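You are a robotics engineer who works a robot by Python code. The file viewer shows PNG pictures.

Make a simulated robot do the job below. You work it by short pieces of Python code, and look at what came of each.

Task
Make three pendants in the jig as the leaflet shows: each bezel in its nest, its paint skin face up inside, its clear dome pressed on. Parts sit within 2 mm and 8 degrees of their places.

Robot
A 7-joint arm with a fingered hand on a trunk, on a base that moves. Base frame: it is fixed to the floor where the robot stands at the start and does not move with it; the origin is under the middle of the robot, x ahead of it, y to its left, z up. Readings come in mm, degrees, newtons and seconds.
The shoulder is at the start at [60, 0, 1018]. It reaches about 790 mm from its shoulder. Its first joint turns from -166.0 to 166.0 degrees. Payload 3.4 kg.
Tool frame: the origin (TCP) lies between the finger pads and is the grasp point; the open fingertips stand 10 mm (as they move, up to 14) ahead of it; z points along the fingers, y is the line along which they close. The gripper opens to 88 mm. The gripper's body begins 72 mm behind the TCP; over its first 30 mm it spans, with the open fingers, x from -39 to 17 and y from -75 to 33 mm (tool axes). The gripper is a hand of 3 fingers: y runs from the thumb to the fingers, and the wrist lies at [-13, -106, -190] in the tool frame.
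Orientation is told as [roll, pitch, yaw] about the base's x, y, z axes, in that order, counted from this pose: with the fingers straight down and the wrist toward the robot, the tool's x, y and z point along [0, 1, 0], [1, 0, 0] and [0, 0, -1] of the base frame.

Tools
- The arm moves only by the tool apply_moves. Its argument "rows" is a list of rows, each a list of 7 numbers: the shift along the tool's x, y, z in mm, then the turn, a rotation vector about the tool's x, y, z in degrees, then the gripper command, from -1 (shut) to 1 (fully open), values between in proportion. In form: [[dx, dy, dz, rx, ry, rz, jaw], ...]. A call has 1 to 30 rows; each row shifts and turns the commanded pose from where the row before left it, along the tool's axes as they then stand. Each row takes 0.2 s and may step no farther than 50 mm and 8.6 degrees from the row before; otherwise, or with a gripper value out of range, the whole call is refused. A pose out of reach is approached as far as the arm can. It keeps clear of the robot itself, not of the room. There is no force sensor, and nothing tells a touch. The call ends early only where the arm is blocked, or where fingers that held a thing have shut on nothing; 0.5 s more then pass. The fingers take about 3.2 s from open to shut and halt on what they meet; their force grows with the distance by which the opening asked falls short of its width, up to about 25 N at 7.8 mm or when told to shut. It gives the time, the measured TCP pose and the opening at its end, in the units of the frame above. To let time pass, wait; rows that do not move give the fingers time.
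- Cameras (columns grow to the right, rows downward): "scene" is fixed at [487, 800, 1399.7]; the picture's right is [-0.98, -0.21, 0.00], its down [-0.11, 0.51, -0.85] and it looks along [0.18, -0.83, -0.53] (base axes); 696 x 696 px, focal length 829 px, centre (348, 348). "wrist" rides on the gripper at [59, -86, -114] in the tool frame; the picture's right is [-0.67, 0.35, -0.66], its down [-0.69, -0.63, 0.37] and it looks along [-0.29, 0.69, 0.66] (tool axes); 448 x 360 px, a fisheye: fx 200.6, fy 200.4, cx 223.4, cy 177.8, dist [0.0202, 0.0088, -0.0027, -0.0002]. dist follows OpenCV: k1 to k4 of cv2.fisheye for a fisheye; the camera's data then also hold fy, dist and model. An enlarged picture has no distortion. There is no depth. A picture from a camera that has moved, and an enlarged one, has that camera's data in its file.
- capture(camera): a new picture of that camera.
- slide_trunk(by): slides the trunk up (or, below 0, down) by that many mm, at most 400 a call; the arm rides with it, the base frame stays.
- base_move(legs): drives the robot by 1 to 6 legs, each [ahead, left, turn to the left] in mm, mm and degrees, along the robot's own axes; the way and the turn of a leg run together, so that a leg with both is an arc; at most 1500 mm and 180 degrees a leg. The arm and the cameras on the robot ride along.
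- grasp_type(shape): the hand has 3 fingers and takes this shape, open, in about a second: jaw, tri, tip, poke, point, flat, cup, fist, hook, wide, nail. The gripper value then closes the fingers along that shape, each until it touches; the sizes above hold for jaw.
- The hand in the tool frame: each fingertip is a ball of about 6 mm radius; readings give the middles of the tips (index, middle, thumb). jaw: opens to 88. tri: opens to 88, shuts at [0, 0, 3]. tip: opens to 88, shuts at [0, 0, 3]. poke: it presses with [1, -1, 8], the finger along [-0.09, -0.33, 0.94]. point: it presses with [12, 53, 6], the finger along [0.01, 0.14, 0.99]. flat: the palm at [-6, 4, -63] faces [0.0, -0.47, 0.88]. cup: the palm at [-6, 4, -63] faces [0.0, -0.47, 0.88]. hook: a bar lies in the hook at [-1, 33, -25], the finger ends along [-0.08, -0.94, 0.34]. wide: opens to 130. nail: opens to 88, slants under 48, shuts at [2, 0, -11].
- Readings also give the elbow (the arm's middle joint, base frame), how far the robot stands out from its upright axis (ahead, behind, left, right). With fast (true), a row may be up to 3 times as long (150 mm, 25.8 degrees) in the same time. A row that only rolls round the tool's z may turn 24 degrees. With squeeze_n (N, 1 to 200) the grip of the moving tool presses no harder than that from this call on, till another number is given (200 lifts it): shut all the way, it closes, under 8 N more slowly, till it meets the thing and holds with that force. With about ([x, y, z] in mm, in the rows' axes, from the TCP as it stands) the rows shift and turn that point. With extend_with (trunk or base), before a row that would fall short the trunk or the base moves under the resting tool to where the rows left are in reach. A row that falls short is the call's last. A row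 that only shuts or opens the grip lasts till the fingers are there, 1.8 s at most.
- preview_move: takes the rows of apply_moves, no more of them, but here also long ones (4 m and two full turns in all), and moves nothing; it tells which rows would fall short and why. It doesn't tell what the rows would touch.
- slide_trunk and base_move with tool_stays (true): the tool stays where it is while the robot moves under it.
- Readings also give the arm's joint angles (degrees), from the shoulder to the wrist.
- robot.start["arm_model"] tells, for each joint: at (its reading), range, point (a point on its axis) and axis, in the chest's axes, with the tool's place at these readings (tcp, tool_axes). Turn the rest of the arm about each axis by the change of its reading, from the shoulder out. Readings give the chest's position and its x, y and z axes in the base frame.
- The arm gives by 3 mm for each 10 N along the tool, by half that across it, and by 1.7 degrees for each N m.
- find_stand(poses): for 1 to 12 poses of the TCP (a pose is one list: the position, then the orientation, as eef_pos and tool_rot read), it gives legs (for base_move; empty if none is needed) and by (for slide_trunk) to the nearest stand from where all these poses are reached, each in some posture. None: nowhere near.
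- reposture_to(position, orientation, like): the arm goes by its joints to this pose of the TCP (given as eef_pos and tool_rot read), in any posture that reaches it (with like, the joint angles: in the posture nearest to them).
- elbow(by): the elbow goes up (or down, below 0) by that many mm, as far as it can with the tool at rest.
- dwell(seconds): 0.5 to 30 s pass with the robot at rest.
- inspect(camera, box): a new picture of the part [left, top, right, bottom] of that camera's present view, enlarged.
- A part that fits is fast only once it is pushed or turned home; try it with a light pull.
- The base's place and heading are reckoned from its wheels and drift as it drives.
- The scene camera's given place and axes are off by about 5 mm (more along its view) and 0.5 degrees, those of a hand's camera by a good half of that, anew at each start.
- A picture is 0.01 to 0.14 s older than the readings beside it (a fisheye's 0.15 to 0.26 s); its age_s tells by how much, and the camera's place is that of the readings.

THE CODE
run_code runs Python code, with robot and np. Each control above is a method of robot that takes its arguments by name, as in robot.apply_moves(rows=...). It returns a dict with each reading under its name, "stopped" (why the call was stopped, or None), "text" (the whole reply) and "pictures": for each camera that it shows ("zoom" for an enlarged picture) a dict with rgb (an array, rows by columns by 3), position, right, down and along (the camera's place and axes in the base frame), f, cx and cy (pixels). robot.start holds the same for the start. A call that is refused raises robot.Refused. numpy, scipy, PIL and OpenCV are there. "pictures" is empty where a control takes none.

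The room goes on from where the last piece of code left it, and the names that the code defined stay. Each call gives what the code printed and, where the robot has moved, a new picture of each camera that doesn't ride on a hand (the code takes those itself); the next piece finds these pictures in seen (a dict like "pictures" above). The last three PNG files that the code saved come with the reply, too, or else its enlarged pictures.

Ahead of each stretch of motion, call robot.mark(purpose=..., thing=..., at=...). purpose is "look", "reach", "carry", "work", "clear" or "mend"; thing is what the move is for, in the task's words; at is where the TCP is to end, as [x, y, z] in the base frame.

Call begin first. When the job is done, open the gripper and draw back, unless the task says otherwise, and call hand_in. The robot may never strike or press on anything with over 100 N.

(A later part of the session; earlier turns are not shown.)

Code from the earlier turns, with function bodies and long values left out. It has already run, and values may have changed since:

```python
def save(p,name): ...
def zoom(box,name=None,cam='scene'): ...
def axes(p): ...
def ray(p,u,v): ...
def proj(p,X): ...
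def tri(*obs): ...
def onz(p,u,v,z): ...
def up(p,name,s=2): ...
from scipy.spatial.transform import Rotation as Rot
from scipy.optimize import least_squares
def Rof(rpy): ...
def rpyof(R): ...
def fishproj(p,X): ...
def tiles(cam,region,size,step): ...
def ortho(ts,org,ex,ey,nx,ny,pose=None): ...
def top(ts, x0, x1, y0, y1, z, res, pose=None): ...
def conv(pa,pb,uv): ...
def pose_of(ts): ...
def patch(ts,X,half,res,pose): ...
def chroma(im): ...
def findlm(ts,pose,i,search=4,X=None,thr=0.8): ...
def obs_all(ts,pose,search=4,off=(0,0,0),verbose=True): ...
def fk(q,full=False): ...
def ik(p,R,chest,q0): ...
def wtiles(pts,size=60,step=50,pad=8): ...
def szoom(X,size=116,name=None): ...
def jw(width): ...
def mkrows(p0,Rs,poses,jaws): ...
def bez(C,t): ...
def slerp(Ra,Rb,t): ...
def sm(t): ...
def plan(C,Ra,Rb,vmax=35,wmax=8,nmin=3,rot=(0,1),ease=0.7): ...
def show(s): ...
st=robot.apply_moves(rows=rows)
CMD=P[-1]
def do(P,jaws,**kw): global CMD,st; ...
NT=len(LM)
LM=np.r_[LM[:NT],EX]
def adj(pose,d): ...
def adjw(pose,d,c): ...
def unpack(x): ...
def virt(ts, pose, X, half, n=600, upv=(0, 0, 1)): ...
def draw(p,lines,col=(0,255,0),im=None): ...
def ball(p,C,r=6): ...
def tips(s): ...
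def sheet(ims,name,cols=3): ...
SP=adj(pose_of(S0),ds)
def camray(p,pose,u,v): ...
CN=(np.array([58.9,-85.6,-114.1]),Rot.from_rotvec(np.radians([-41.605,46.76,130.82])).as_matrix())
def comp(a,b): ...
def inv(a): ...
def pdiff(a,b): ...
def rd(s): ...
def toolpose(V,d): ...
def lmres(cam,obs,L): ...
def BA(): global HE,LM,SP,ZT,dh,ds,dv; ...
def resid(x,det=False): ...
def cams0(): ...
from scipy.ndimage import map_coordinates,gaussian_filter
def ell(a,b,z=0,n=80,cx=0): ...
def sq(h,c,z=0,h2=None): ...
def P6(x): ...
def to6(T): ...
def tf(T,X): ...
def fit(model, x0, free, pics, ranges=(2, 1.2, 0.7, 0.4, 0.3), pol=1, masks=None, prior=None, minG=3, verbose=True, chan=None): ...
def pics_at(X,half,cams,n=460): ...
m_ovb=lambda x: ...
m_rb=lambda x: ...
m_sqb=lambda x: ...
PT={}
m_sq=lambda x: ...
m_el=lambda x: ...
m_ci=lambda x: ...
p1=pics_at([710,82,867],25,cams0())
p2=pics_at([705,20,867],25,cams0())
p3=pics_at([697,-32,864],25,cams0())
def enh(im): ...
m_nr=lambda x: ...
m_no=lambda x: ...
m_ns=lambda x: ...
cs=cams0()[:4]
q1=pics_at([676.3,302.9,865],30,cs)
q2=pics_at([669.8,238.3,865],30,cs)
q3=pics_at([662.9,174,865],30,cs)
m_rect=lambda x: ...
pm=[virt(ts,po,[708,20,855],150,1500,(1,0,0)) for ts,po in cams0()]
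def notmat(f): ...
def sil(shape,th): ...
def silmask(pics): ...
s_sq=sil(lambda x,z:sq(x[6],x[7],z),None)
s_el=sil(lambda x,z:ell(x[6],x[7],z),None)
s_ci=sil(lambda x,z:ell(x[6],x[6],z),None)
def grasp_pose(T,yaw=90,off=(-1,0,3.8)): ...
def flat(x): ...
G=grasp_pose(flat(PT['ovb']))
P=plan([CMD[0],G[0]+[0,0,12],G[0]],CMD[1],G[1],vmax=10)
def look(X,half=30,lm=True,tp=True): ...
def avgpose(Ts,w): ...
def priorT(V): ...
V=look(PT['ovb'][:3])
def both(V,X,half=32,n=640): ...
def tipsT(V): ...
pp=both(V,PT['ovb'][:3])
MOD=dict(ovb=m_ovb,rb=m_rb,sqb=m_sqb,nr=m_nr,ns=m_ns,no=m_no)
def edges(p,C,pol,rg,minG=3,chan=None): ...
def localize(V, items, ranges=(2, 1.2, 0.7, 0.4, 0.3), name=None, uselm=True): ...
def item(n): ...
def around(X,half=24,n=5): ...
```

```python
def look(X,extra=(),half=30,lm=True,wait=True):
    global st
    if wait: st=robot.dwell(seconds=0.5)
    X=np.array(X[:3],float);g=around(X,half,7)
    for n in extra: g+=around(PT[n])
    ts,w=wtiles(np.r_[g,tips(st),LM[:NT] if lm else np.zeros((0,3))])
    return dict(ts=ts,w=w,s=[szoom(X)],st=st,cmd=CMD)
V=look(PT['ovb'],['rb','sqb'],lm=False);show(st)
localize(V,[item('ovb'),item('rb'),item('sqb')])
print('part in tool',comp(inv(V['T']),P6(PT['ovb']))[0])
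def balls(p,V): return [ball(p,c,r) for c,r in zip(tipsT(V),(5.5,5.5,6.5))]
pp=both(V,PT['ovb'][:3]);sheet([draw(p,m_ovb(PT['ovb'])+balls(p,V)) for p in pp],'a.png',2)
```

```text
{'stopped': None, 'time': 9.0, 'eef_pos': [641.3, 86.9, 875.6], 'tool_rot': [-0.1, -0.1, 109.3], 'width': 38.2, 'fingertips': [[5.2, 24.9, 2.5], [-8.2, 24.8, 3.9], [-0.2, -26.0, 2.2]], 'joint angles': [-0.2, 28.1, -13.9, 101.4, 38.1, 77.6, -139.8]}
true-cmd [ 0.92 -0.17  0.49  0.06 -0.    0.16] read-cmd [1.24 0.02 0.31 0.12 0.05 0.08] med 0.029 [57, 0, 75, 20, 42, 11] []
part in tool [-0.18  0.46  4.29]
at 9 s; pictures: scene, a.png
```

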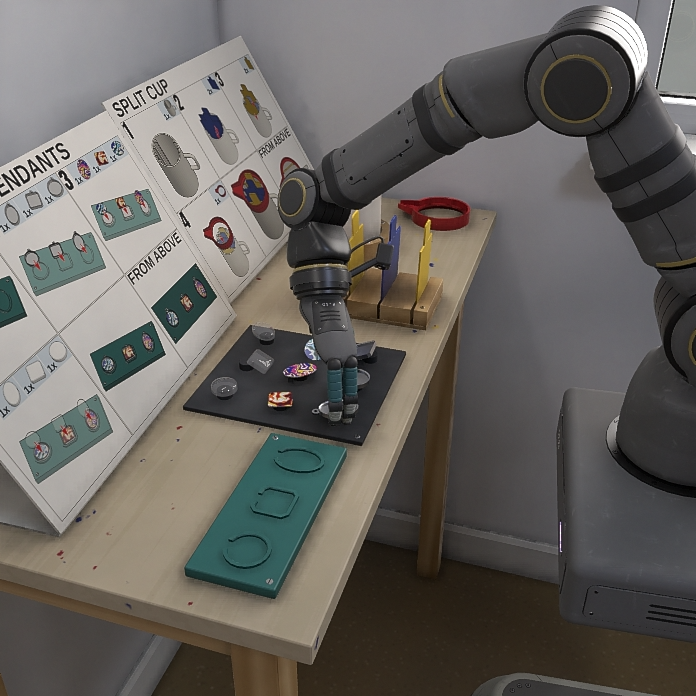

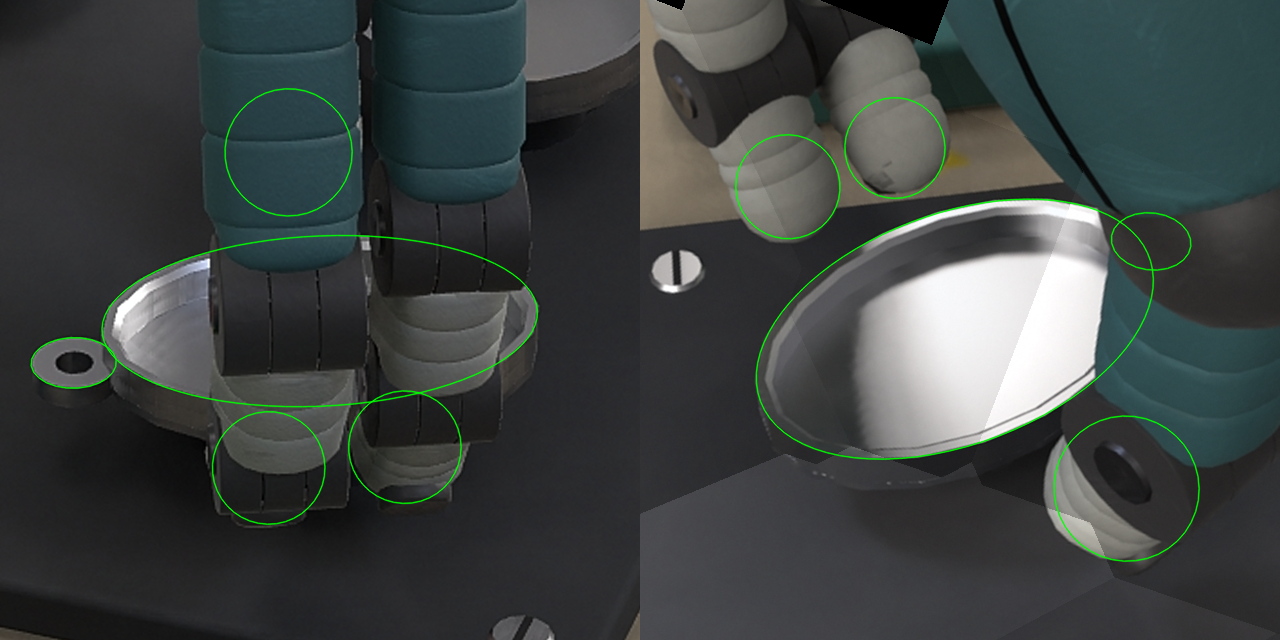

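```python
do([CMD],-1,squeeze_n=4)
V=look(PT['ovb'],['rb','sqb'],lm=False);show(st)
localize(V,[item('rb'),item('sqb')])
pp=both(V,PT['ovb'][:3])
x=fit(m_ovb,PT['ovb'],range(6),pp)
H=comp(inv(V['T']),P6(x));print('part in tool',H[0])
sheet([draw(p,m_ovb(x)+balls(p,V)) for p in pp],'a.png',2)
```

```text
{'stopped': None, 'time': 10.4, 'eef_pos': [641.3, 86.7, 876.0], 'tool_rot': [-0.1, -0.1, 109.3], 'width': 20.2, 'fingertips': [[5.1, 14.5, 2.2], [-9.0, 14.0, 3.0], [-0.1, -16.7, 2.7]], 'joint angles': [-0.2, 28.0, -13.9, 101.3, 38.1, 77.6, -139.7]}
cmd [640.02  87.31 875.64] [  0.     0.   109.21]
{'stopped': None, 'time': 10.9, 'eef_pos': [641.3, 87.0, 875.5], 'tool_rot': [-0.1, -0.1, 109.3], 'width': 17.1, 'fingertips': [[5.3, 13.5, 3.6], [-9.4, 13.2, 2.9], [0.4, -14.3, 2.5]], 'joint angles': [-0.2, 28.1, -13.9, 101.4, 38.1, 77.6, -139.8]}
true-cmd [ 0.91 -0.14  0.62  0.05  0.06  0.13] read-cmd [1.24 0.12 0.26 0.12 0.05 0.08] med 0.037 [76, 20, 79, 14] []
[640.3   88.4  872.72   2.6   -0.21  30.3   21.86  14.39  24.79   4.26  -3.18] med 0.026 n 29
part in tool [0.18 1.37 3.55]
at 11 s; pictures: scene, a.png
```

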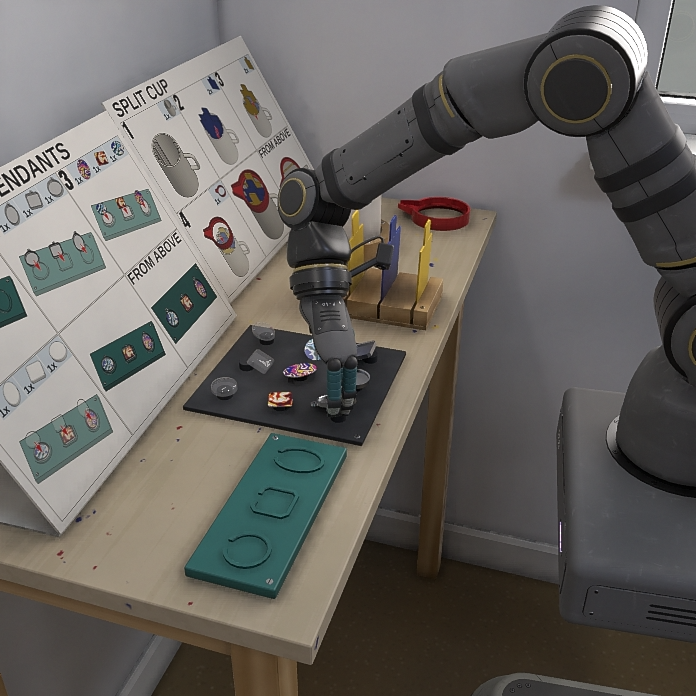

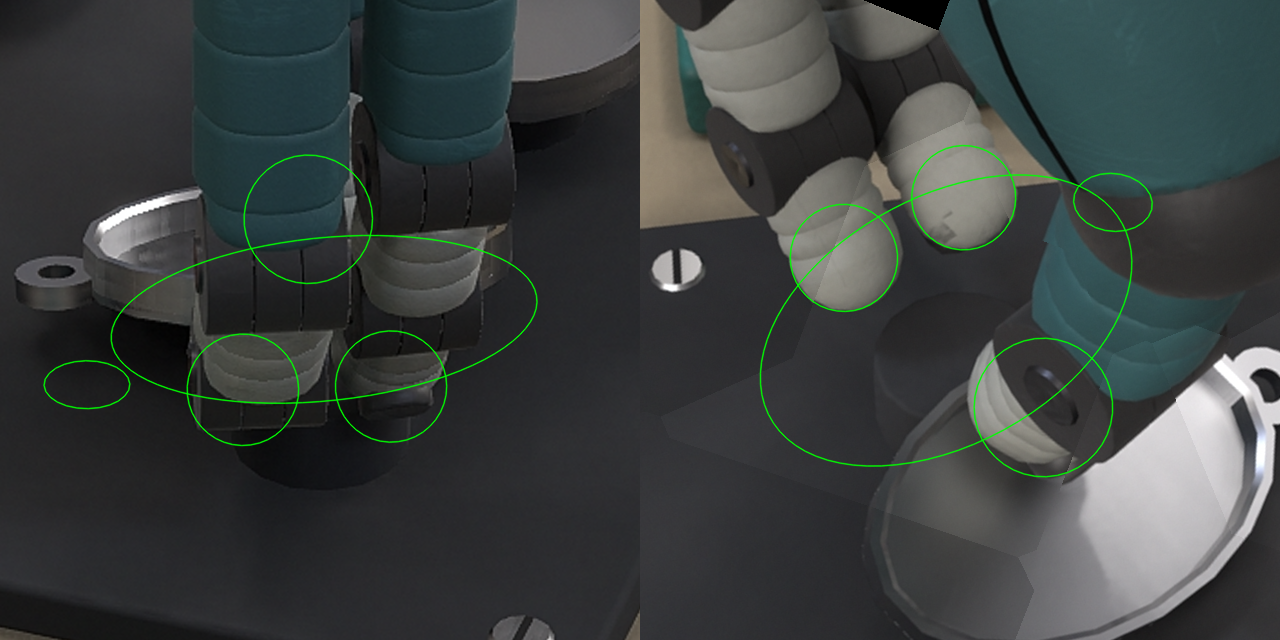

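```python
V=look([648,70,866],['rb','sqb'],half=36,lm=False,wait=False)
localize(V,[item('rb'),item('sqb')])
pp=both(V,[648,70,866],38,700)
sheet([draw(p,balls(p,V),im=enh(p['rgb'])) for p in pp],'a.png',2);up(V['w'],'w.png')
print(robot.capture(camera='scene')['text'])
```

```text
true-cmd [ 0.99 -0.39  0.99  0.06  0.06  0.12] read-cmd [1.31 0.06 0.46 0.11 0.04 0.08] med 0.028 [77, 20, 80, 14] []
taken
at 12 s; pictures: a.png, w.png
```

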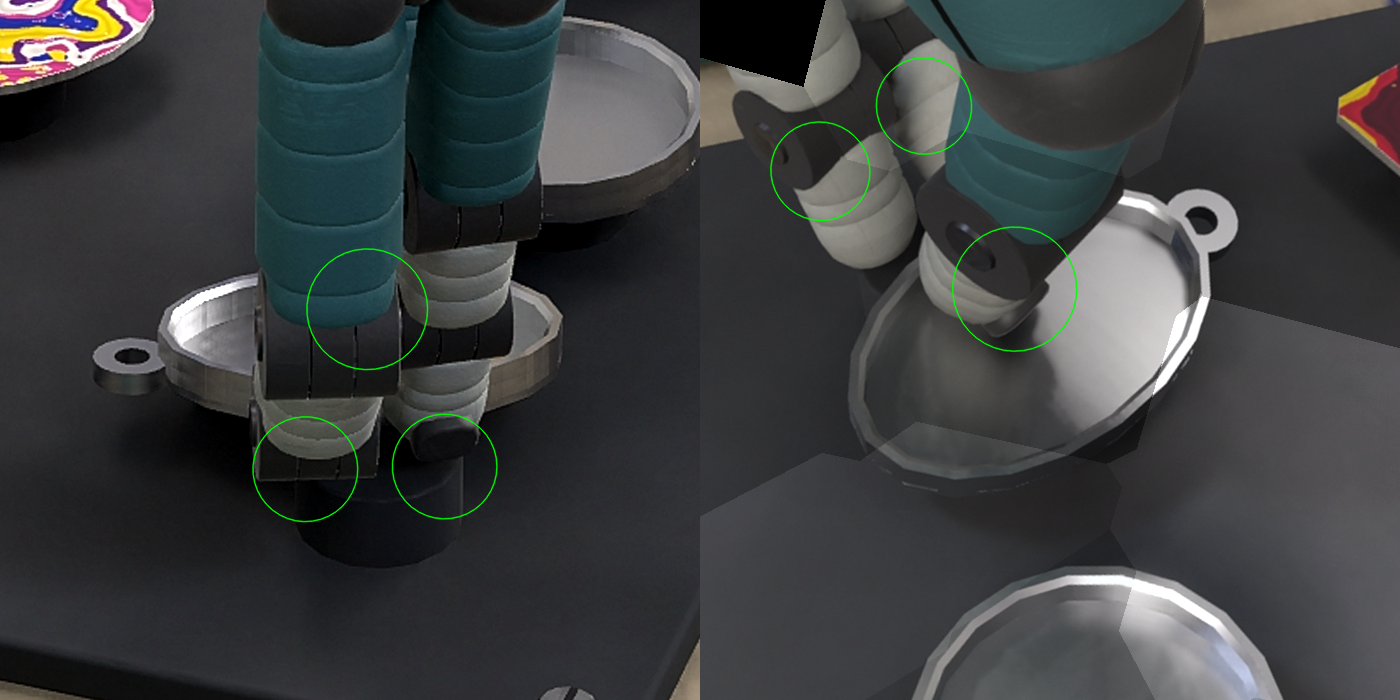

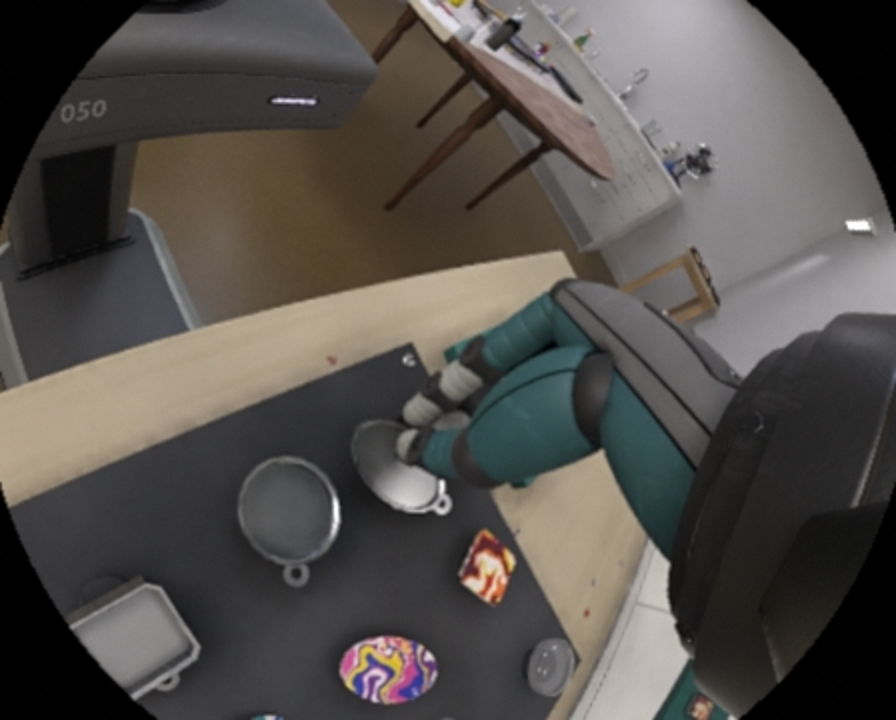

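```python
V=look([648,70,866],['rb','sqb'],half=36,lm=False);show(st)
localize(V,[item('rb'),item('sqb')])
pp=both(V,[648,70,866],38,700)
Lp=tri((pp[0],131,355),(pp[1],502,219));E=tri((pp[0],561,325),(pp[1],185,458));print(Lp,E)
d=Lp[0]-E[0];c=E[0]+d*21.86/46.6+[0,0,1.5]
x=fit(m_ovb,np.r_[c,12,3,np.degrees(np.arctan2(d[1],d[0])),PT['ovb'][6:]],range(6),pp,ranges=(3,2,2,1.2,.7,.4,.3))
H=comp(inv(V['T']),P6(x));print('part in tool',H[0]);print('tips in part',tf(inv(P6(x)),tipsT(V)))
print('lowest',tf(P6(x),ell(21.86,14.39,-5.5))[:,2].min())
sheet([draw(p,m_ovb(x)+balls(p,V),im=enh(p['rgb'])) for p in pp],'a.png',2)
```

```text
{'stopped': None, 'time': 12.2, 'eef_pos': [641.1, 87.2, 878.3], 'tool_rot': [-0.1, -0.1, 109.3], 'width': 0.0, 'fingertips': [[4.3, 1.6, 3.0], [-8.8, 2.6, 2.8], [-0.4, -5.5, 1.3]], 'joint angles': [-0.2, 28.0, -13.9, 101.3, 38.1, 77.7, -139.7]}
true-cmd [ 0.91 -0.1   1.17  0.11 -0.01  0.15] read-cmd [ 1.64 -0.36  1.74  0.12  0.01  0.11] med 0.031 [76, 20, 41, 11] []
(array([670.34,  78.92, 868.13]), [0.0960659739787968, 0.09606597397878253]) (array([626.52,  62.74, 867.74]), [0.3875086271955581, 0.3875086271954043])
[649.73  70.53 869.17  12.6   12.18   7.07  21.86  14.39  24.79   4.26  -3.18] med 0.095 n 71
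part in tool [ -2.77 -18.66   7.61]
tips in part [[-11.03  18.87  -1.97]
 [  1.48  22.57  -0.36]
 [ -5.6   13.51   2.17]]
lowest 858.7164854188375
at 12 s; pictures: scene, a.png
```

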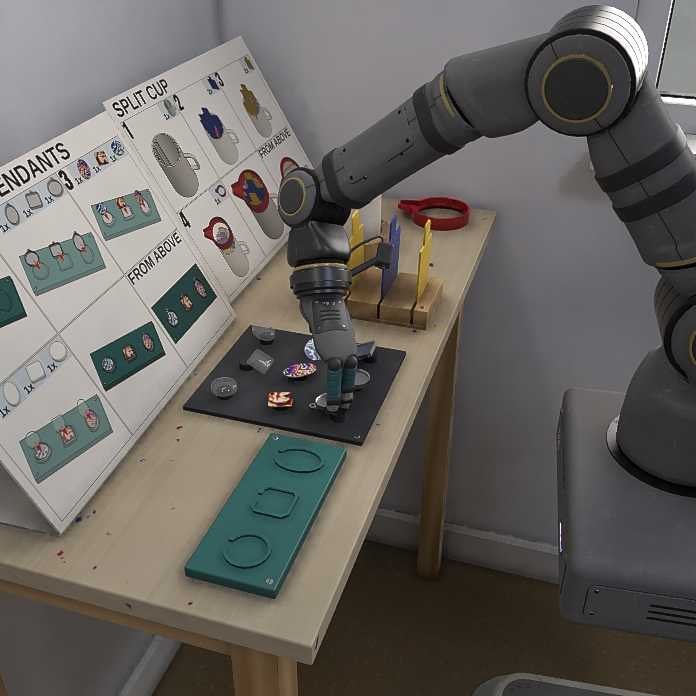

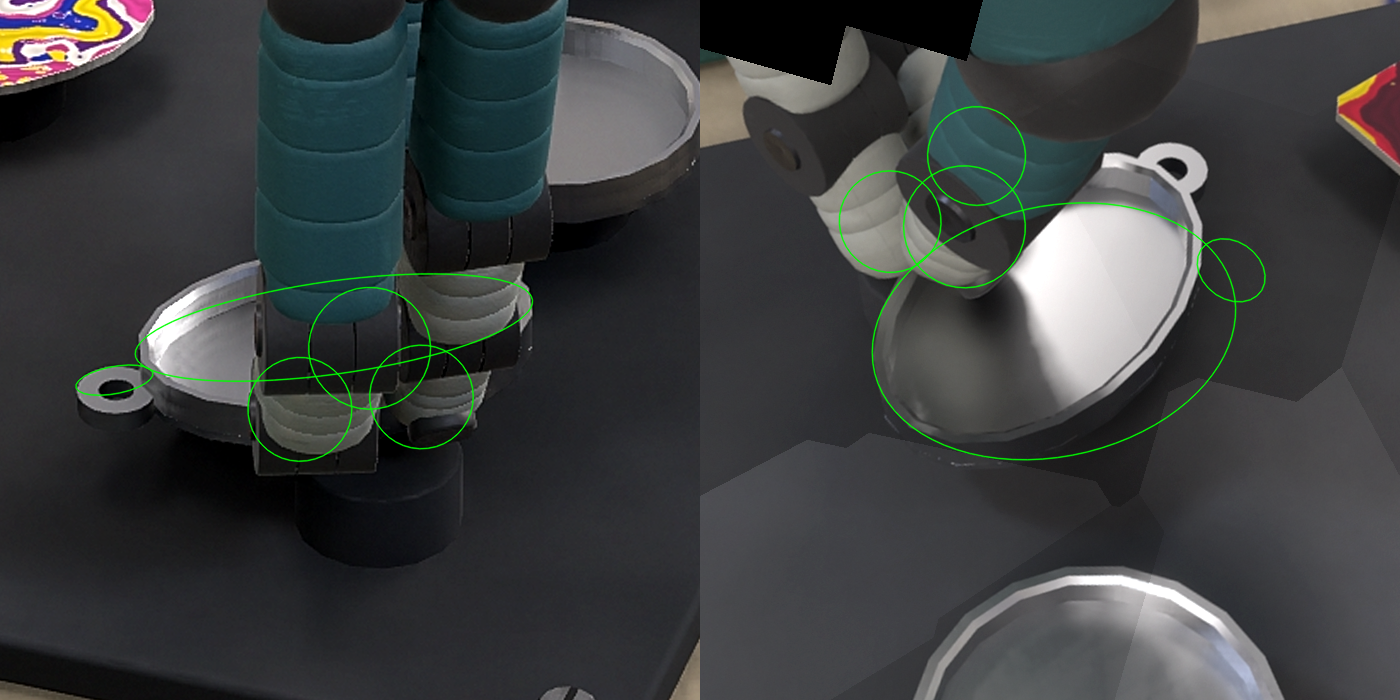

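```python
V=look([648,70,866],['rb','sqb'],half=36,lm=False,wait=False)
localize(V,[item('rb'),item('sqb')])
pp=both(V,[648,70,866],38,700)
Lp=tri((pp[0],115,385),(pp[1],474,168));print(Lp)
best=None
for yaw in (25,32,38):
  for rl in (5,15):
    T=P6([0,0,0,rl,5,yaw]);c=Lp[0]-tf(T,[24.79,0,-3.18])
    x=fit(m_ovb,np.r_[c,rl,5,yaw,PT['ovb'][6:]],range(6),pp,ranges=(3,2,2,1.2,.7,.4,.3))
    n=sum(edges(p,C,1,.3)[0].sum() for p in pp for C in m_ovb(x))
    if best is None or n>best[0]: best=(n,x)
x=best[1]
H=comp(inv(V['T']),P6(x));print('part in tool',H[0]);print('tips in part',tf(inv(P6(x)),tipsT(V)))
print('lowest',tf(P6(x),ell(21.86,14.39,-5.5))[:,2].min())
sheet([draw(p,m_ovb(x)+balls(p,V),im=enh(p['rgb'])) for p in pp],'a.png',2)
```

```text
true-cmd [ 0.91 -0.1   1.17  0.11 -0.01  0.15] read-cmd [ 1.64 -0.36  1.74  0.12  0.01  0.11] med 0.032 [76, 20, 41, 11] []
(array([670.23,  86.29, 869.32]), [0.051790784040612124, 0.051790784040344165])
[648.73  73.92 872.06  -0.24  -0.14  30.8   21.86  14.39  24.79   4.26  -3.18] med 0.046 n 141
[648.73  73.92 872.07  -0.23  -0.11  30.8   21.86  14.39  24.79   4.26  -3.18] med 0.05 n 141
[648.73  73.92 872.07  -0.24  -0.12  30.8   21.86  14.39  24.79   4.26  -3.18] med 0.049 n 141
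[648.73  73.92 872.06  -0.24  -0.15  30.82  21.86  14.39  24.79   4.26  -3.18] med 0.049 n 141
[648.73  73.92 872.06  -0.24  -0.13  30.8   21.86  14.39  24.79   4.26  -3.18] med 0.048 n 141
[648.73  73.92 872.06  -0.24  -0.13  30.81  21.86  14.39  24.79   4.26  -3.18] med 0.047 n 141
part in tool [ -2.95 -15.13   4.72]
tips in part [[-3.79 17.83  1.83]
 [ 9.25 16.21  2.04]
 [-0.6   9.92  3.49]]
lowest 866.496171971638
at 12 s; pictures: a.png
```

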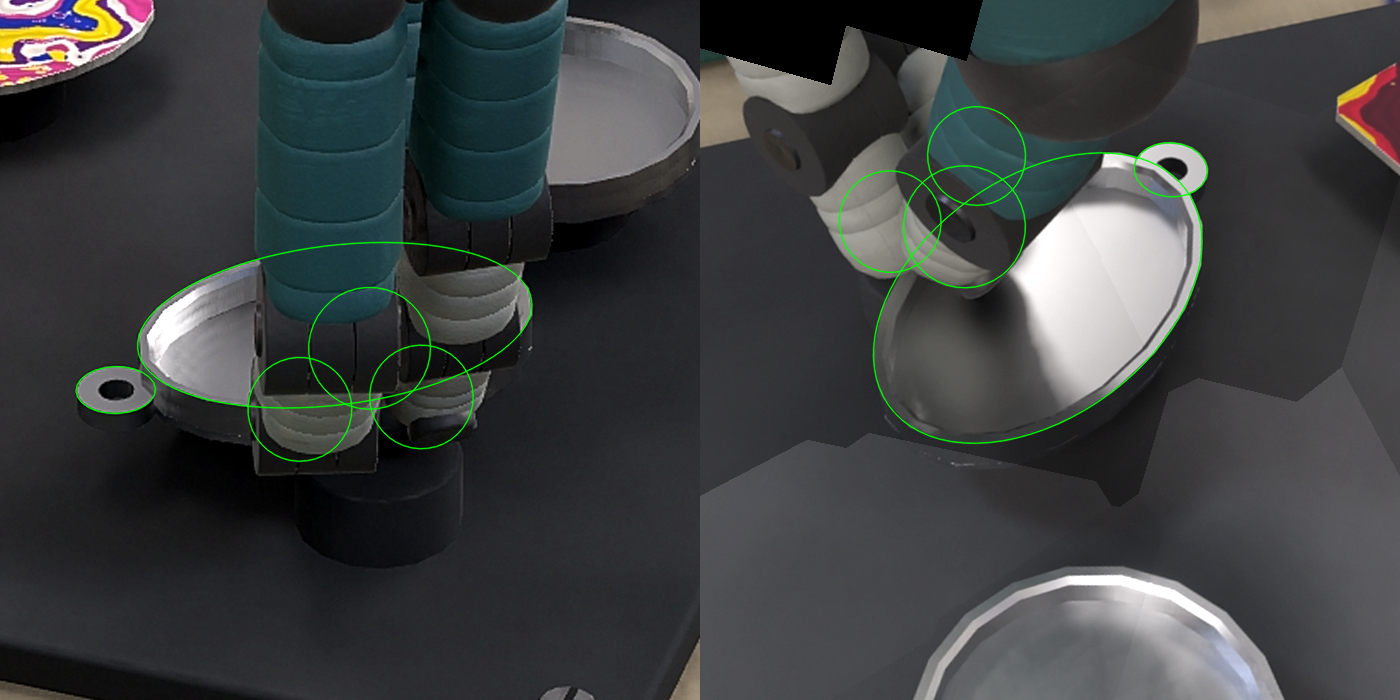

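```python
pc_=onz(pp[0],380,447,866.4);print('post',pc_)
d=np.r_[(pc_-x[:3])[:2]*0.9,0.9];print(d)
robot.mark(purpose='mend',thing='oval bezel',at=(CMD[0]+d).tolist())
P=plan([CMD[0],CMD[0]+d*[.6,.6,0],CMD[0]+d],CMD[1],CMD[1],vmax=4)
do(P,-1)
x0=x.copy();x0[:2]+=d[:2]
V=look(x0,['rb','sqb'],half=36,lm=False);show(st)
localize(V,[item('rb'),item('sqb')])
pp=both(V,x0[:3],38,700)
x=fit(m_ovb,x0,range(6),pp,ranges=(3,2,2,1.2,.7,.4,.3))
print('tips in part',tf(inv(P6(x)),tipsT(V)))
sheet([draw(p,m_ovb(x)+balls(p,V),im=enh(p['rgb'])) for p in pp],'a.png',2)
```

```text
post [640.86  87.17 866.4 ]
[-7.08 11.93  0.9 ]
{'stopped': None, 'time': 13.8, 'eef_pos': [633.2, 100.3, 877.7], 'tool_rot': [-0.1, -0.1, 109.3], 'width': 0.0, 'fingertips': [[4.7, 2.0, 3.3], [-8.8, 2.6, 2.8], [-1.2, -4.8, 1.7]], 'joint angles': [-1.4, 26.2, -13.2, 104.0, 38.4, 76.0, -138.9]}
cmd [632.93  99.24 876.54] [  0.     0.   109.21]
{'stopped': None, 'time': 14.3, 'eef_pos': [633.2, 100.2, 877.8], 'tool_rot': [-0.1, -0.1, 109.3], 'width': 0.0, 'fingertips': [[4.7, 2.0, 3.3], [-8.8, 2.6, 2.8], [-1.2, -4.8, 1.7]], 'joint angles': [-1.4, 26.1, -13.2, 104.0, 38.4, 76.0, -138.9]}
true-cmd [ 0.51  0.62  0.47 -0.08  0.12  0.16] read-cmd [0.51 1.33 0.85 0.13 0.02 0.12] med 0.029 [76, 22, 73, 13] [16]
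[639.77  84.14 873.61  -9.2  -14.3   35.71  21.86  14.39  24.79   4.26  -3.18] med 0.08 n 46
tips in part [[ 0.78 18.92  5.42]
 [13.76 15.63  3.55]
 [ 4.39 10.59  4.31]]
at 14 s; pictures: scene, a.png
```

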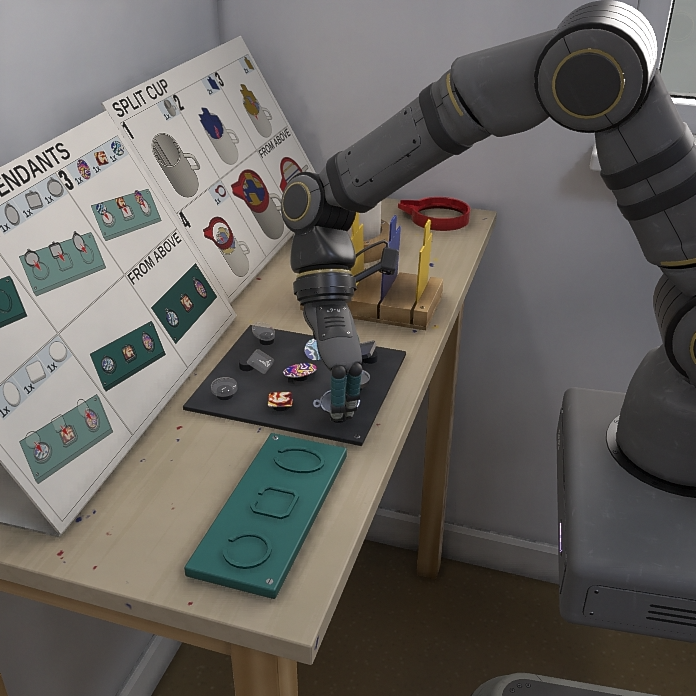

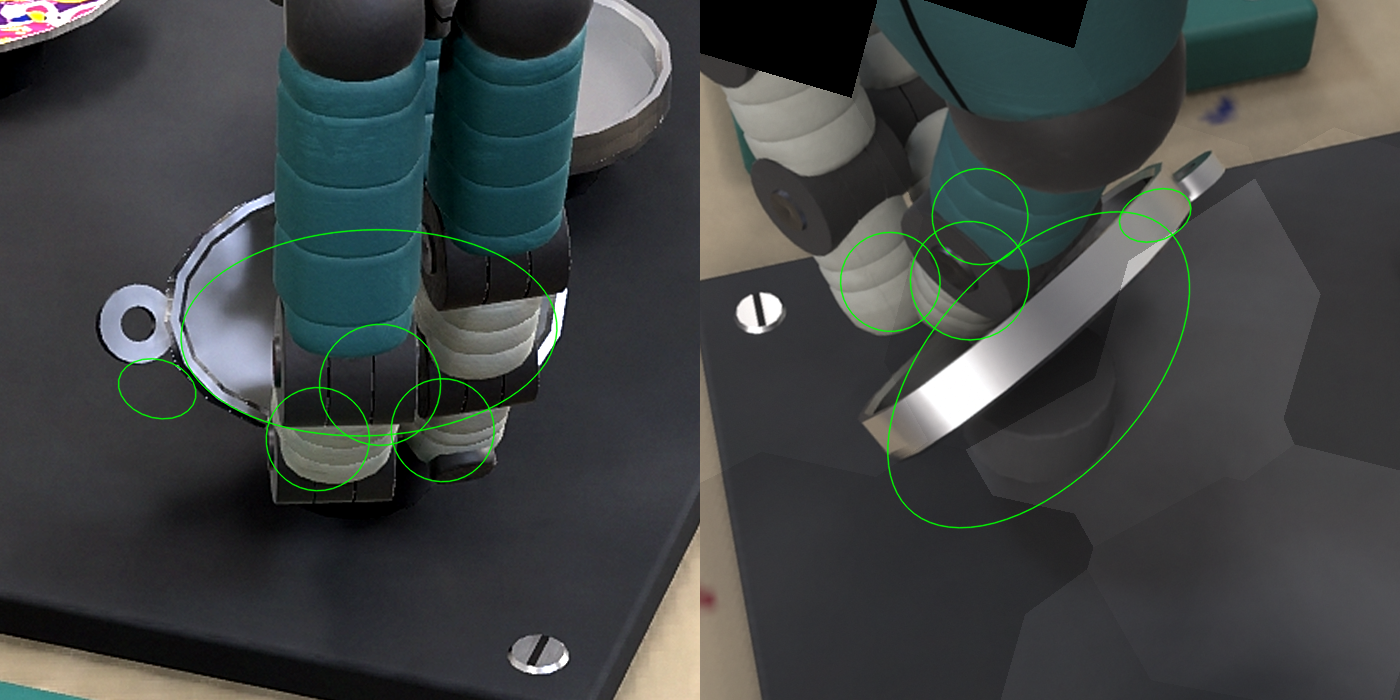

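```python
V=look(x0,['rb','sqb'],half=36,lm=False,wait=False)
localize(V,[item('rb'),item('sqb')])
pp=both(V,x0[:3],38,700)
Lp=tri((pp[0],138,322),(pp[1],494,168));E=tri((pp[0],559,318),(pp[1],163,412));print(Lp,E)
best=None
for yaw in (15,22,30):
  for rl in (-35,-45,-55):
    R=Rot.from_euler('ZX',[yaw,rl],degrees=True).as_matrix();c=Lp[0]-R@[24.79,0,-3.18]
    x=fit(m_ovb,np.r_[to6((c,R)),PT['ovb'][6:]],range(6),pp[:1],ranges=(2,2,1.2,.7,.4,.3),prior=lambda x:np.tile(tf(P6(x),[24.79,0,-3.18])-Lp[0],10))
    n=sum(edges(p,C,1,.3)[0].sum() for p in pp[:1] for C in m_ovb(x))
    if best is None or n>best[0]: best=(n,x)
x=best[1]
print('tips in part',tf(inv(P6(x)),tipsT(V)))
B=tf(P6(x),ell(21.86,14.39,-5.5));print('lowest',B[B[:,2].argmin()],'post in part',tf(inv(P6(x)),ell(9,9)+[640.9,87.3,866.4])[:,2].max())
sheet([draw(p,m_ovb(x)+[B,ell(9,9)+[640.9,87.3,866.4]],im=enh(p['rgb'])) for p in pp],'a.png',2)
```

```text
true-cmd [ 0.52  0.62  0.45 -0.09  0.13  0.15] read-cmd [0.51 1.33 0.85 0.13 0.02 0.12] med 0.028 [76, 21, 73, 12] [16]
(array([663.01,  97.12, 880.8 ]), [0.616626362839663, 0.616626362839433]) (array([619.57,  82.04, 877.16]), [0.22212513226607736, 0.2221251322658671])
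[638.4   96.01 885.1  -30.01  -0.01   7.23  21.86  14.39  24.79   4.26  -3.18] med 0.021 n 70
[638.94  88.53 880.25 -47.97 -22.87  13.28  21.86  14.39  24.79   4.26  -3.18] med 0.049 n 92
[639.62  87.74 878.55 -41.04 -26.31  13.08  21.86  14.39  24.79   4.26  -3.18] med 0.044 n 80
[638.01  95.87 885.71 -37.64  -0.1    9.33  21.86  14.39  24.79   4.26  -3.18] med 0.043 n 72
[638.72  89.05 881.02 -52.28 -21.69  12.77  21.86  14.39  24.79   4.26  -3.18] med 0.051 n 96
[638.73  89.04 880.98 -51.95 -21.69  12.79  21.86  14.39  24.79   4.26  -3.18] med 0.047 n 96
[638.23  93.97 885.83 -27.38  -0.37  11.93  21.86  14.39  24.79   4.26  -3.18] med 0.015 n 69
[639.85  86.99 879.78 -58.73 -29.36  10.23  21.86  14.39  24.79   4.26  -3.18] med 0.056 n 84
[638.71  89.08 881.03 -52.09 -21.58  12.79  21.86  14.39  24.79   4.26  -3.18] med 0.05 n 96
tips in part [[-5.07 14.07  7.82]
 [ 8.44 13.81  7.14]
 [ 0.23  8.76  2.58]]
lowest [636.25  92.   866.01] post in part -3.0538465630216365
at 14 s; pictures: a.png
```

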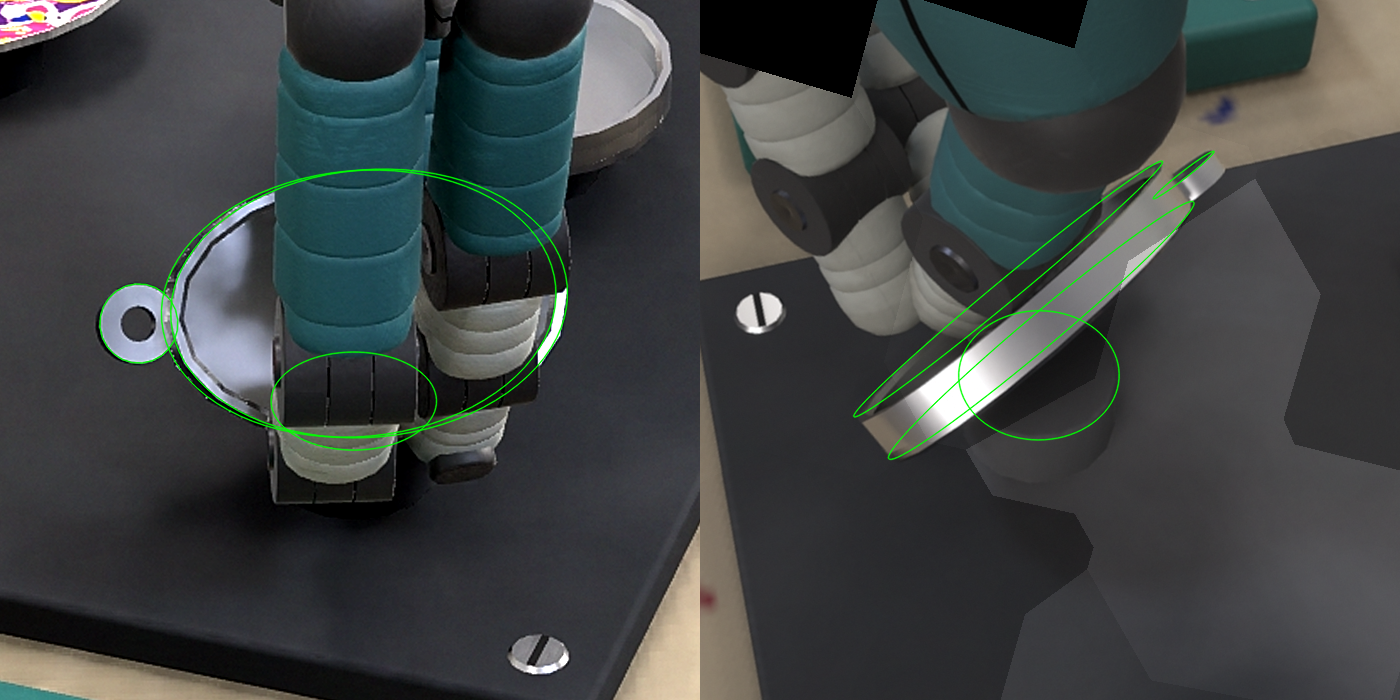

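```python
m3=lambda x:m_ovb(x)+[tf(P6(x),ell(x[6],x[7],-5.5))]
def mk(ip,ic,X,uv,x):
    l=tf(inv(P6(x)),X)
    if ip==0: return np.full(len(X),ic<2)&((uv[:,0]<272)|((uv[:,0]>540)&(uv[:,1]>300)))
    return (l[:,1]<0)&(ic!=1)&(l[:,0]<17) | ((ic==2)&(l[:,0]<-20.5))
x=fit(m3,x,range(6),pp,ranges=(1.5,1.2,.7,.4,.3),pol=0,masks=mk,minG=6)
B=tf(P6(x),ell(21.86,14.39,-5.5));piv=B[B[:,2].argmin()];print('lowest',piv,'tilt',np.degrees(np.arccos(P6(x)[1][2,2])),P6(x)[1][:,2],P6(x)[1][:,0])
print('tips in part',tf(inv(P6(x)),tipsT(V)));print('in tool: pivot, post',tf(inv(V['T']),[piv,[640.9,87.3,866.4]]))
sheet([draw(p,m3(x)+[ell(9,9)+[640.9,87.3,866.4]],im=enh(p['rgb'])) for p in pp],'a.png',2)
```

```text
[638.72  89.48 880.95 -46.33 -22.38  13.79  21.86  14.39  24.79   4.26  -3.18] med 0.045 n 117
lowest [634.61  92.93 866.28] tilt 50.31954927156816 [-0.38  0.67  0.64] [0.9  0.43 0.08]
tips in part [[-5.29 14.3   6.48]
 [ 8.19 14.23  5.37]
 [-0.05  8.66  1.53]]
in tool: pivot, post [[  1.18  -6.92  10.73]
 [ -2.89 -14.31  10.6 ]]
at 14 s; pictures: a.png
```

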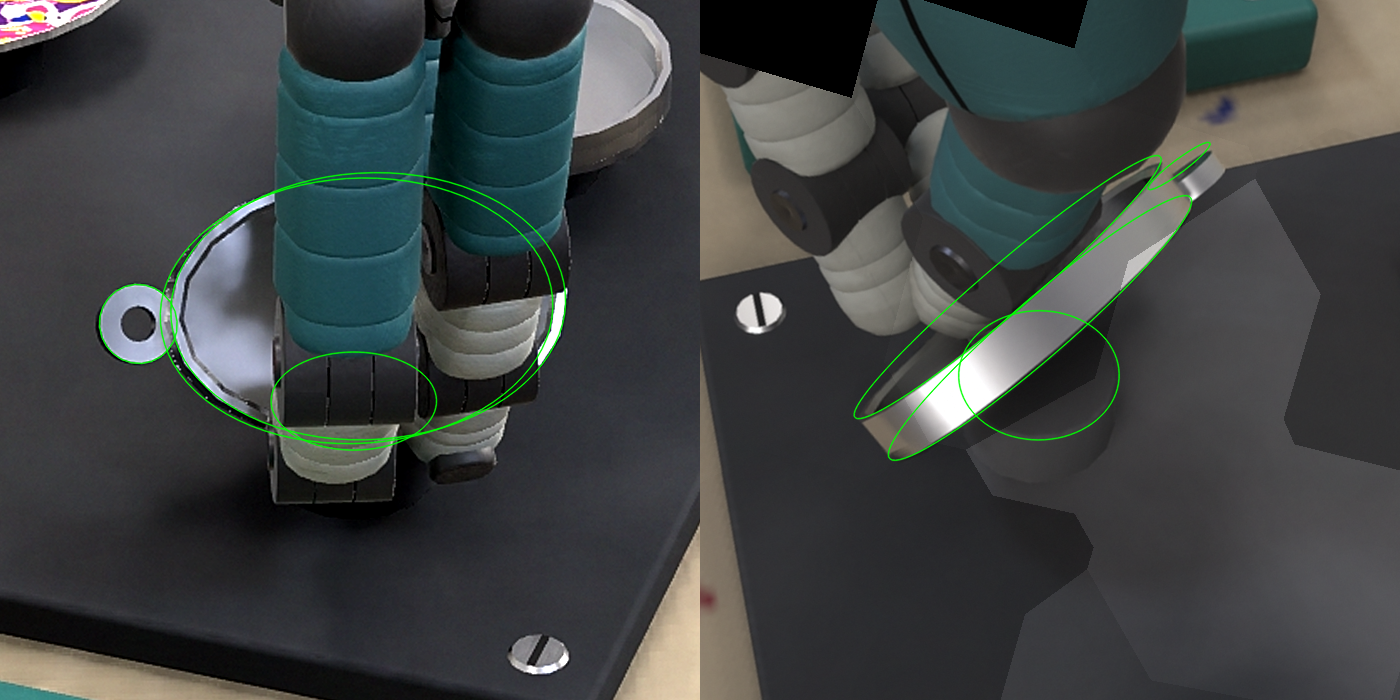

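```python
G=grasp_pose(P6([644,81.4,871.85,0,0,26]),off=(-1,0,15))
robot.mark(purpose='mend',thing='oval bezel',at=G[0].tolist())
P=[CMD]+plan([CMD[0],CMD[0]+[0,0,12],CMD[0]+[0,0,12],G[0]],CMD[1],G[1],vmax=9,rot=(.4,1))
do(P,[jw(13),jw(13)]+[jw(40)]*(len(P)-2))
V=look([644,81.4,871],['rb','sqb'],half=36,lm=False);show(st)
localize(V,[item('rb'),item('sqb')])
pp=both(V,[644,81.4,871],38,700)
x=fit(m_ovb,np.r_[644,81.4,871.85,0,0,26,PT['ovb'][6:]],range(6),pp,ranges=(3,2,2,1.2,.7,.4,.3))
sheet([draw(p,m_ovb(x)+balls(p,V),im=enh(p['rgb'])) for p in pp],'a.png',2)
```

```text
{'stopped': None, 'time': 16.6, 'eef_pos': [643.3, 82.4, 886.6], 'tool_rot': [-0.1, 0.1, 115.8], 'width': 39.3, 'fingertips': [[5.5, 24.7, 4.0], [-9.1, 26.4, 3.0], [0.0, -27.1, 1.2]], 'joint angles': [0.3, 29.2, -13.0, 97.1, 34.7, 82.2, -142.2]}
cmd [643.1   80.96 886.85] [  0.   0. 116.]
{'stopped': None, 'time': 17.1, 'eef_pos': [643.2, 82.4, 886.6], 'tool_rot': [-0.1, 0.1, 115.8], 'width': 39.3, 'fingertips': [[5.5, 24.7, 4.0], [-9.1, 26.4, 3.0], [0.0, -27.1, 1.2]], 'joint angles': [0.3, 29.2, -13.0, 97.1, 34.7, 82.2, -142.2]}
true-cmd [ 0.76  1.28  0.01 -0.05  0.01 -0.11] read-cmd [ 0.37  1.29 -0.65 -0.02 -0.05 -0.21] med 0.035 [80, 19, 79, 16] [17]
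[643.64  79.01 872.06   0.61  -6.78  28.65  21.86  14.39  24.79   4.26  -3.18] med 0.068 n 43
at 17 s; pictures: scene, a.png
```

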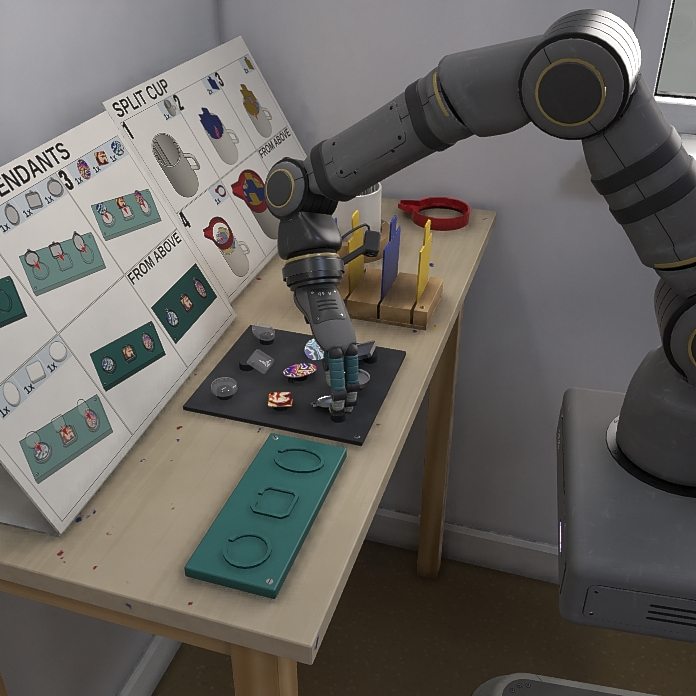

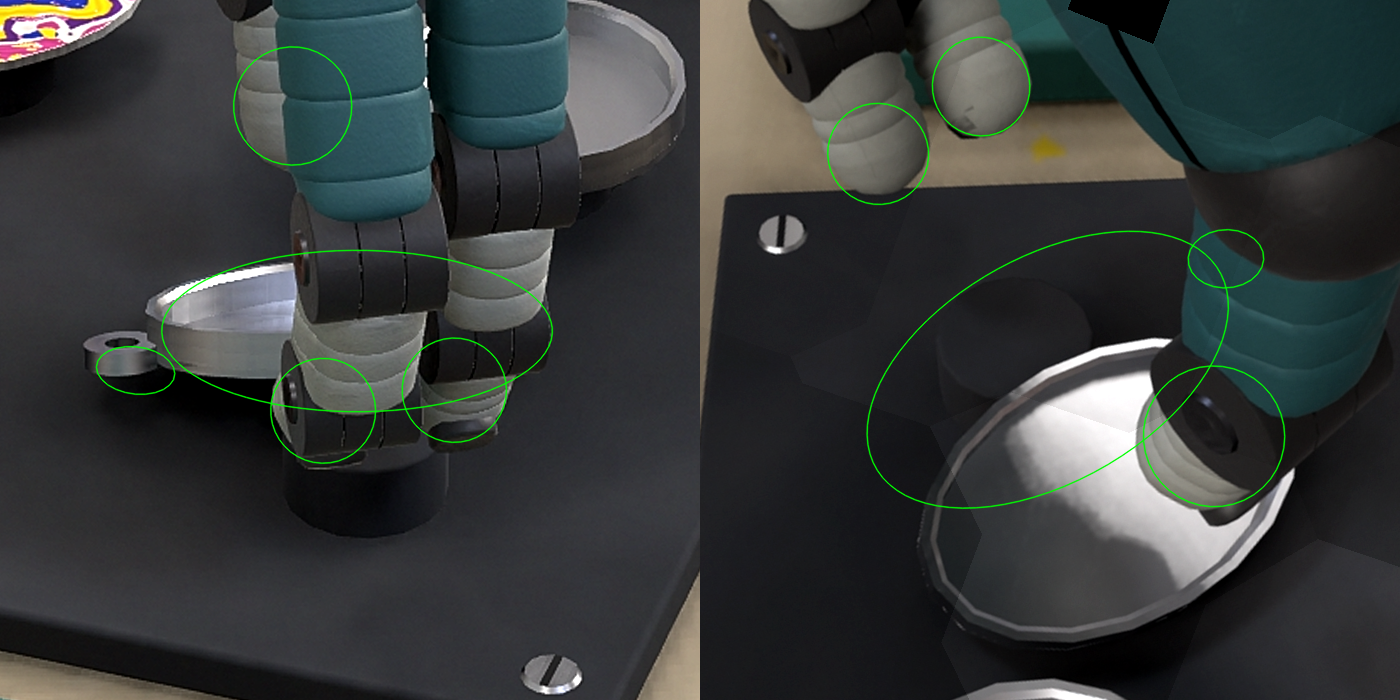

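```python
V=look([650,68,865],['rb','sqb'],half=40,lm=False,wait=False)
localize(V,[item('rb'),item('sqb')])
pp=both(V,[644,81.4,871],38,700)
def multi(model,x0s,pp,free=range(6),**kw):
    best=None
    for x0 in x0s:
        x=fit(model,x0,free,pp,ranges=(3,2,1.2,.7,.4,.3),verbose=False,**kw)
        n=sum(edges(p,C,1,.3,6)[0].sum() for p in pp for C in model(x))
        if best is None or n>best[0]: best=(n,x)
    print(best);return best[1]
x0s=[np.r_[to6((np.array([cx,cy,867.5]),Rot.from_euler('ZX',[yaw,20],degrees=True).as_matrix())),PT['ovb'][6:]] for yaw in (22,30) for cx in (648,651,654) for cy in (65,68)]
x=multi(m_ovb,x0s,pp)
B=tf(P6(x),ell(21.86,14.39,-5.5));print('lowest',B[B[:,2].argmin()],'highest',B[B[:,2].argmax()],P6(x)[1])
sheet([draw(p,m3(x)+[ell(9,9)+[640.9,87.3,866.4]],im=enh(p['rgb'])) for p in pp],'a.png',2)
```

```text
true-cmd [ 0.75  1.29 -0.04 -0.08  0.03 -0.11] read-cmd [ 0.37  1.29 -0.65 -0.02 -0.05 -0.21] med 0.035 [80, 19, 80, 16] [17]
(np.int64(92), array([648.8 ,  65.99, 866.98,  19.12,   6.57,  24.23,  21.86,  14.39,  24.79,   4.26,  -3.18]))
lowest [650.87  54.31 856.82] highest [645.48  81.25 866.82] [[ 0.91 -0.41  0.11]
 [ 0.42  0.85 -0.33]
 [ 0.04  0.34  0.94]]
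at 17 s; pictures: a.png
```

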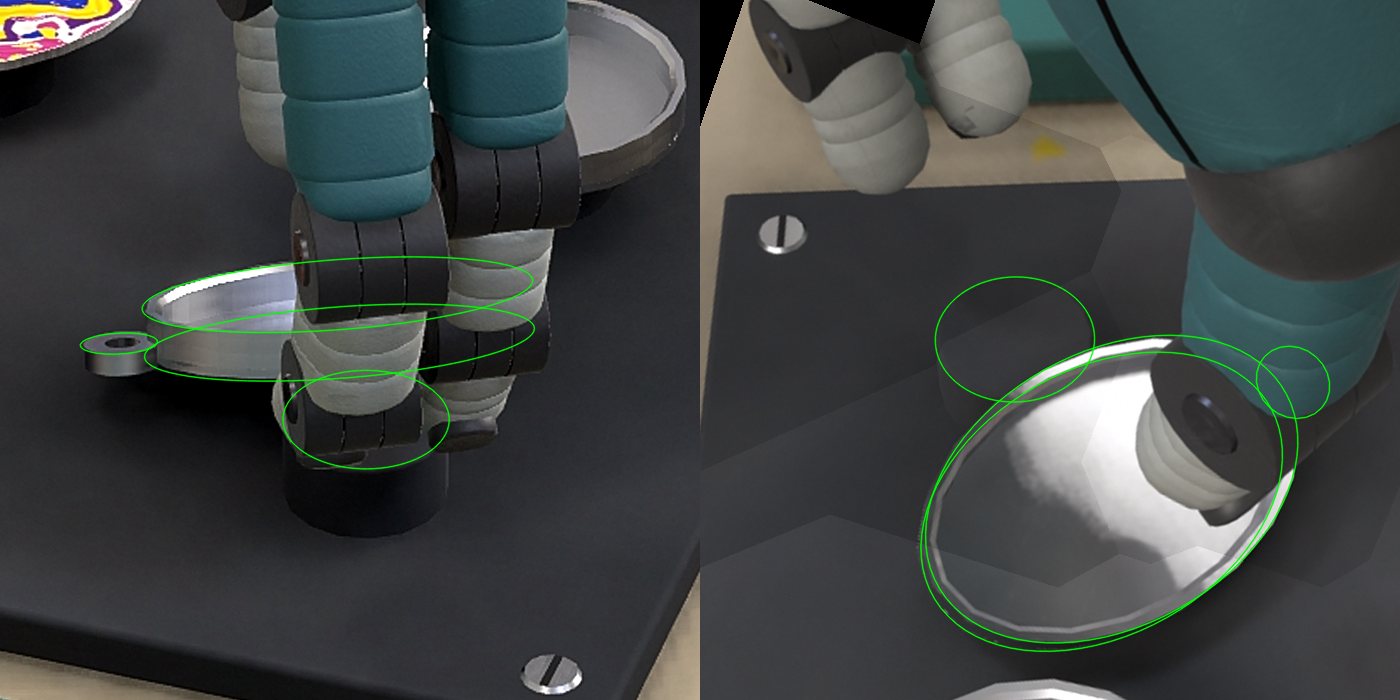

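```python
pp=both(V,x[:3],32,640)
def mk(ip,ic,X,uv,x):
    if ip==0: return uv[:,0]<245
    return (uv[:,0]<340)|(uv[:,1]>400)
x0=x.copy();x0[:3]+=[0,.5,.5]
x=fit(m_ovb,x0,range(6),pp,ranges=(1.5,1.2,.7,.4,.3),masks=mk,minG=6)
B=tf(P6(x),ell(21.86,14.39,-5.5));print('lowest',B[B[:,2].argmin()],'highest',B[B[:,2].argmax()],P6(x)[1],np.linalg.norm(B[:,:2]-[640.9,87.3],axis=1).min())
sheet([draw(p,m3(x),im=enh(p['rgb'])) for p in pp],'a.png',2)
XO=x.copy()
TR=np.array([5.5,5.5,6.5])
def etips(w): return np.array([[5.2,w/2+5.7,1.8],[-8.9,w/2+5.8,1.9],[0,-w/2-6.7,.7]])
yaw=np.degrees(np.arctan2(P6(x)[1][1,0],P6(x)[1][0,0]))
R=Rof([0,-14,90+yaw]);c=tf(P6(x),[0,0,0]);G=(c-R@[-1,0,0],R);G[0][2]+=857.3+6.2-tf(G,etips(29))[2,2]
for w in (36,29): print(w,tf(G,etips(w)),tf(inv(P6(x)),tf(G,etips(w))),np.linalg.norm(tf(G,etips(w))[2,:2]-PT['rb'][:2]))
print(G[0],yaw,CMD[0])
```

```text
[649.29  66.18 867.09  19.57   6.76  26.06  21.86  14.39  24.79   4.26  -3.18] med 0.07 n 72
lowest [650.2   54.11 856.81] highest [647.09  81.9  867.07] [[ 0.89 -0.44  0.12]
 [ 0.45  0.83 -0.33]
 [ 0.05  0.35  0.94]] 7.281365784686628
36 [[633.21  84.31 873.29]
 [645.75  90.77 873.22]
 [659.1   44.48 862.65]] [[ -5.9   24.22  -2.11]
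 [  8.18  24.08  -2.85]
 [ -1.21 -23.82   4.23]] 30.648582032636142
29 [[634.74  81.28 872.45]
 [647.28  87.73 872.38]
 [657.58  47.51 863.5 ]] [[ -5.94  20.75  -1.72]
 [  8.14  20.6   -2.46]
 [ -1.17 -20.35   3.83]] 31.42406193692091
[648.4   65.73 869.31] 26.736895544684213 [643.1   80.96 886.85]
at 17 s; pictures: a.png
```

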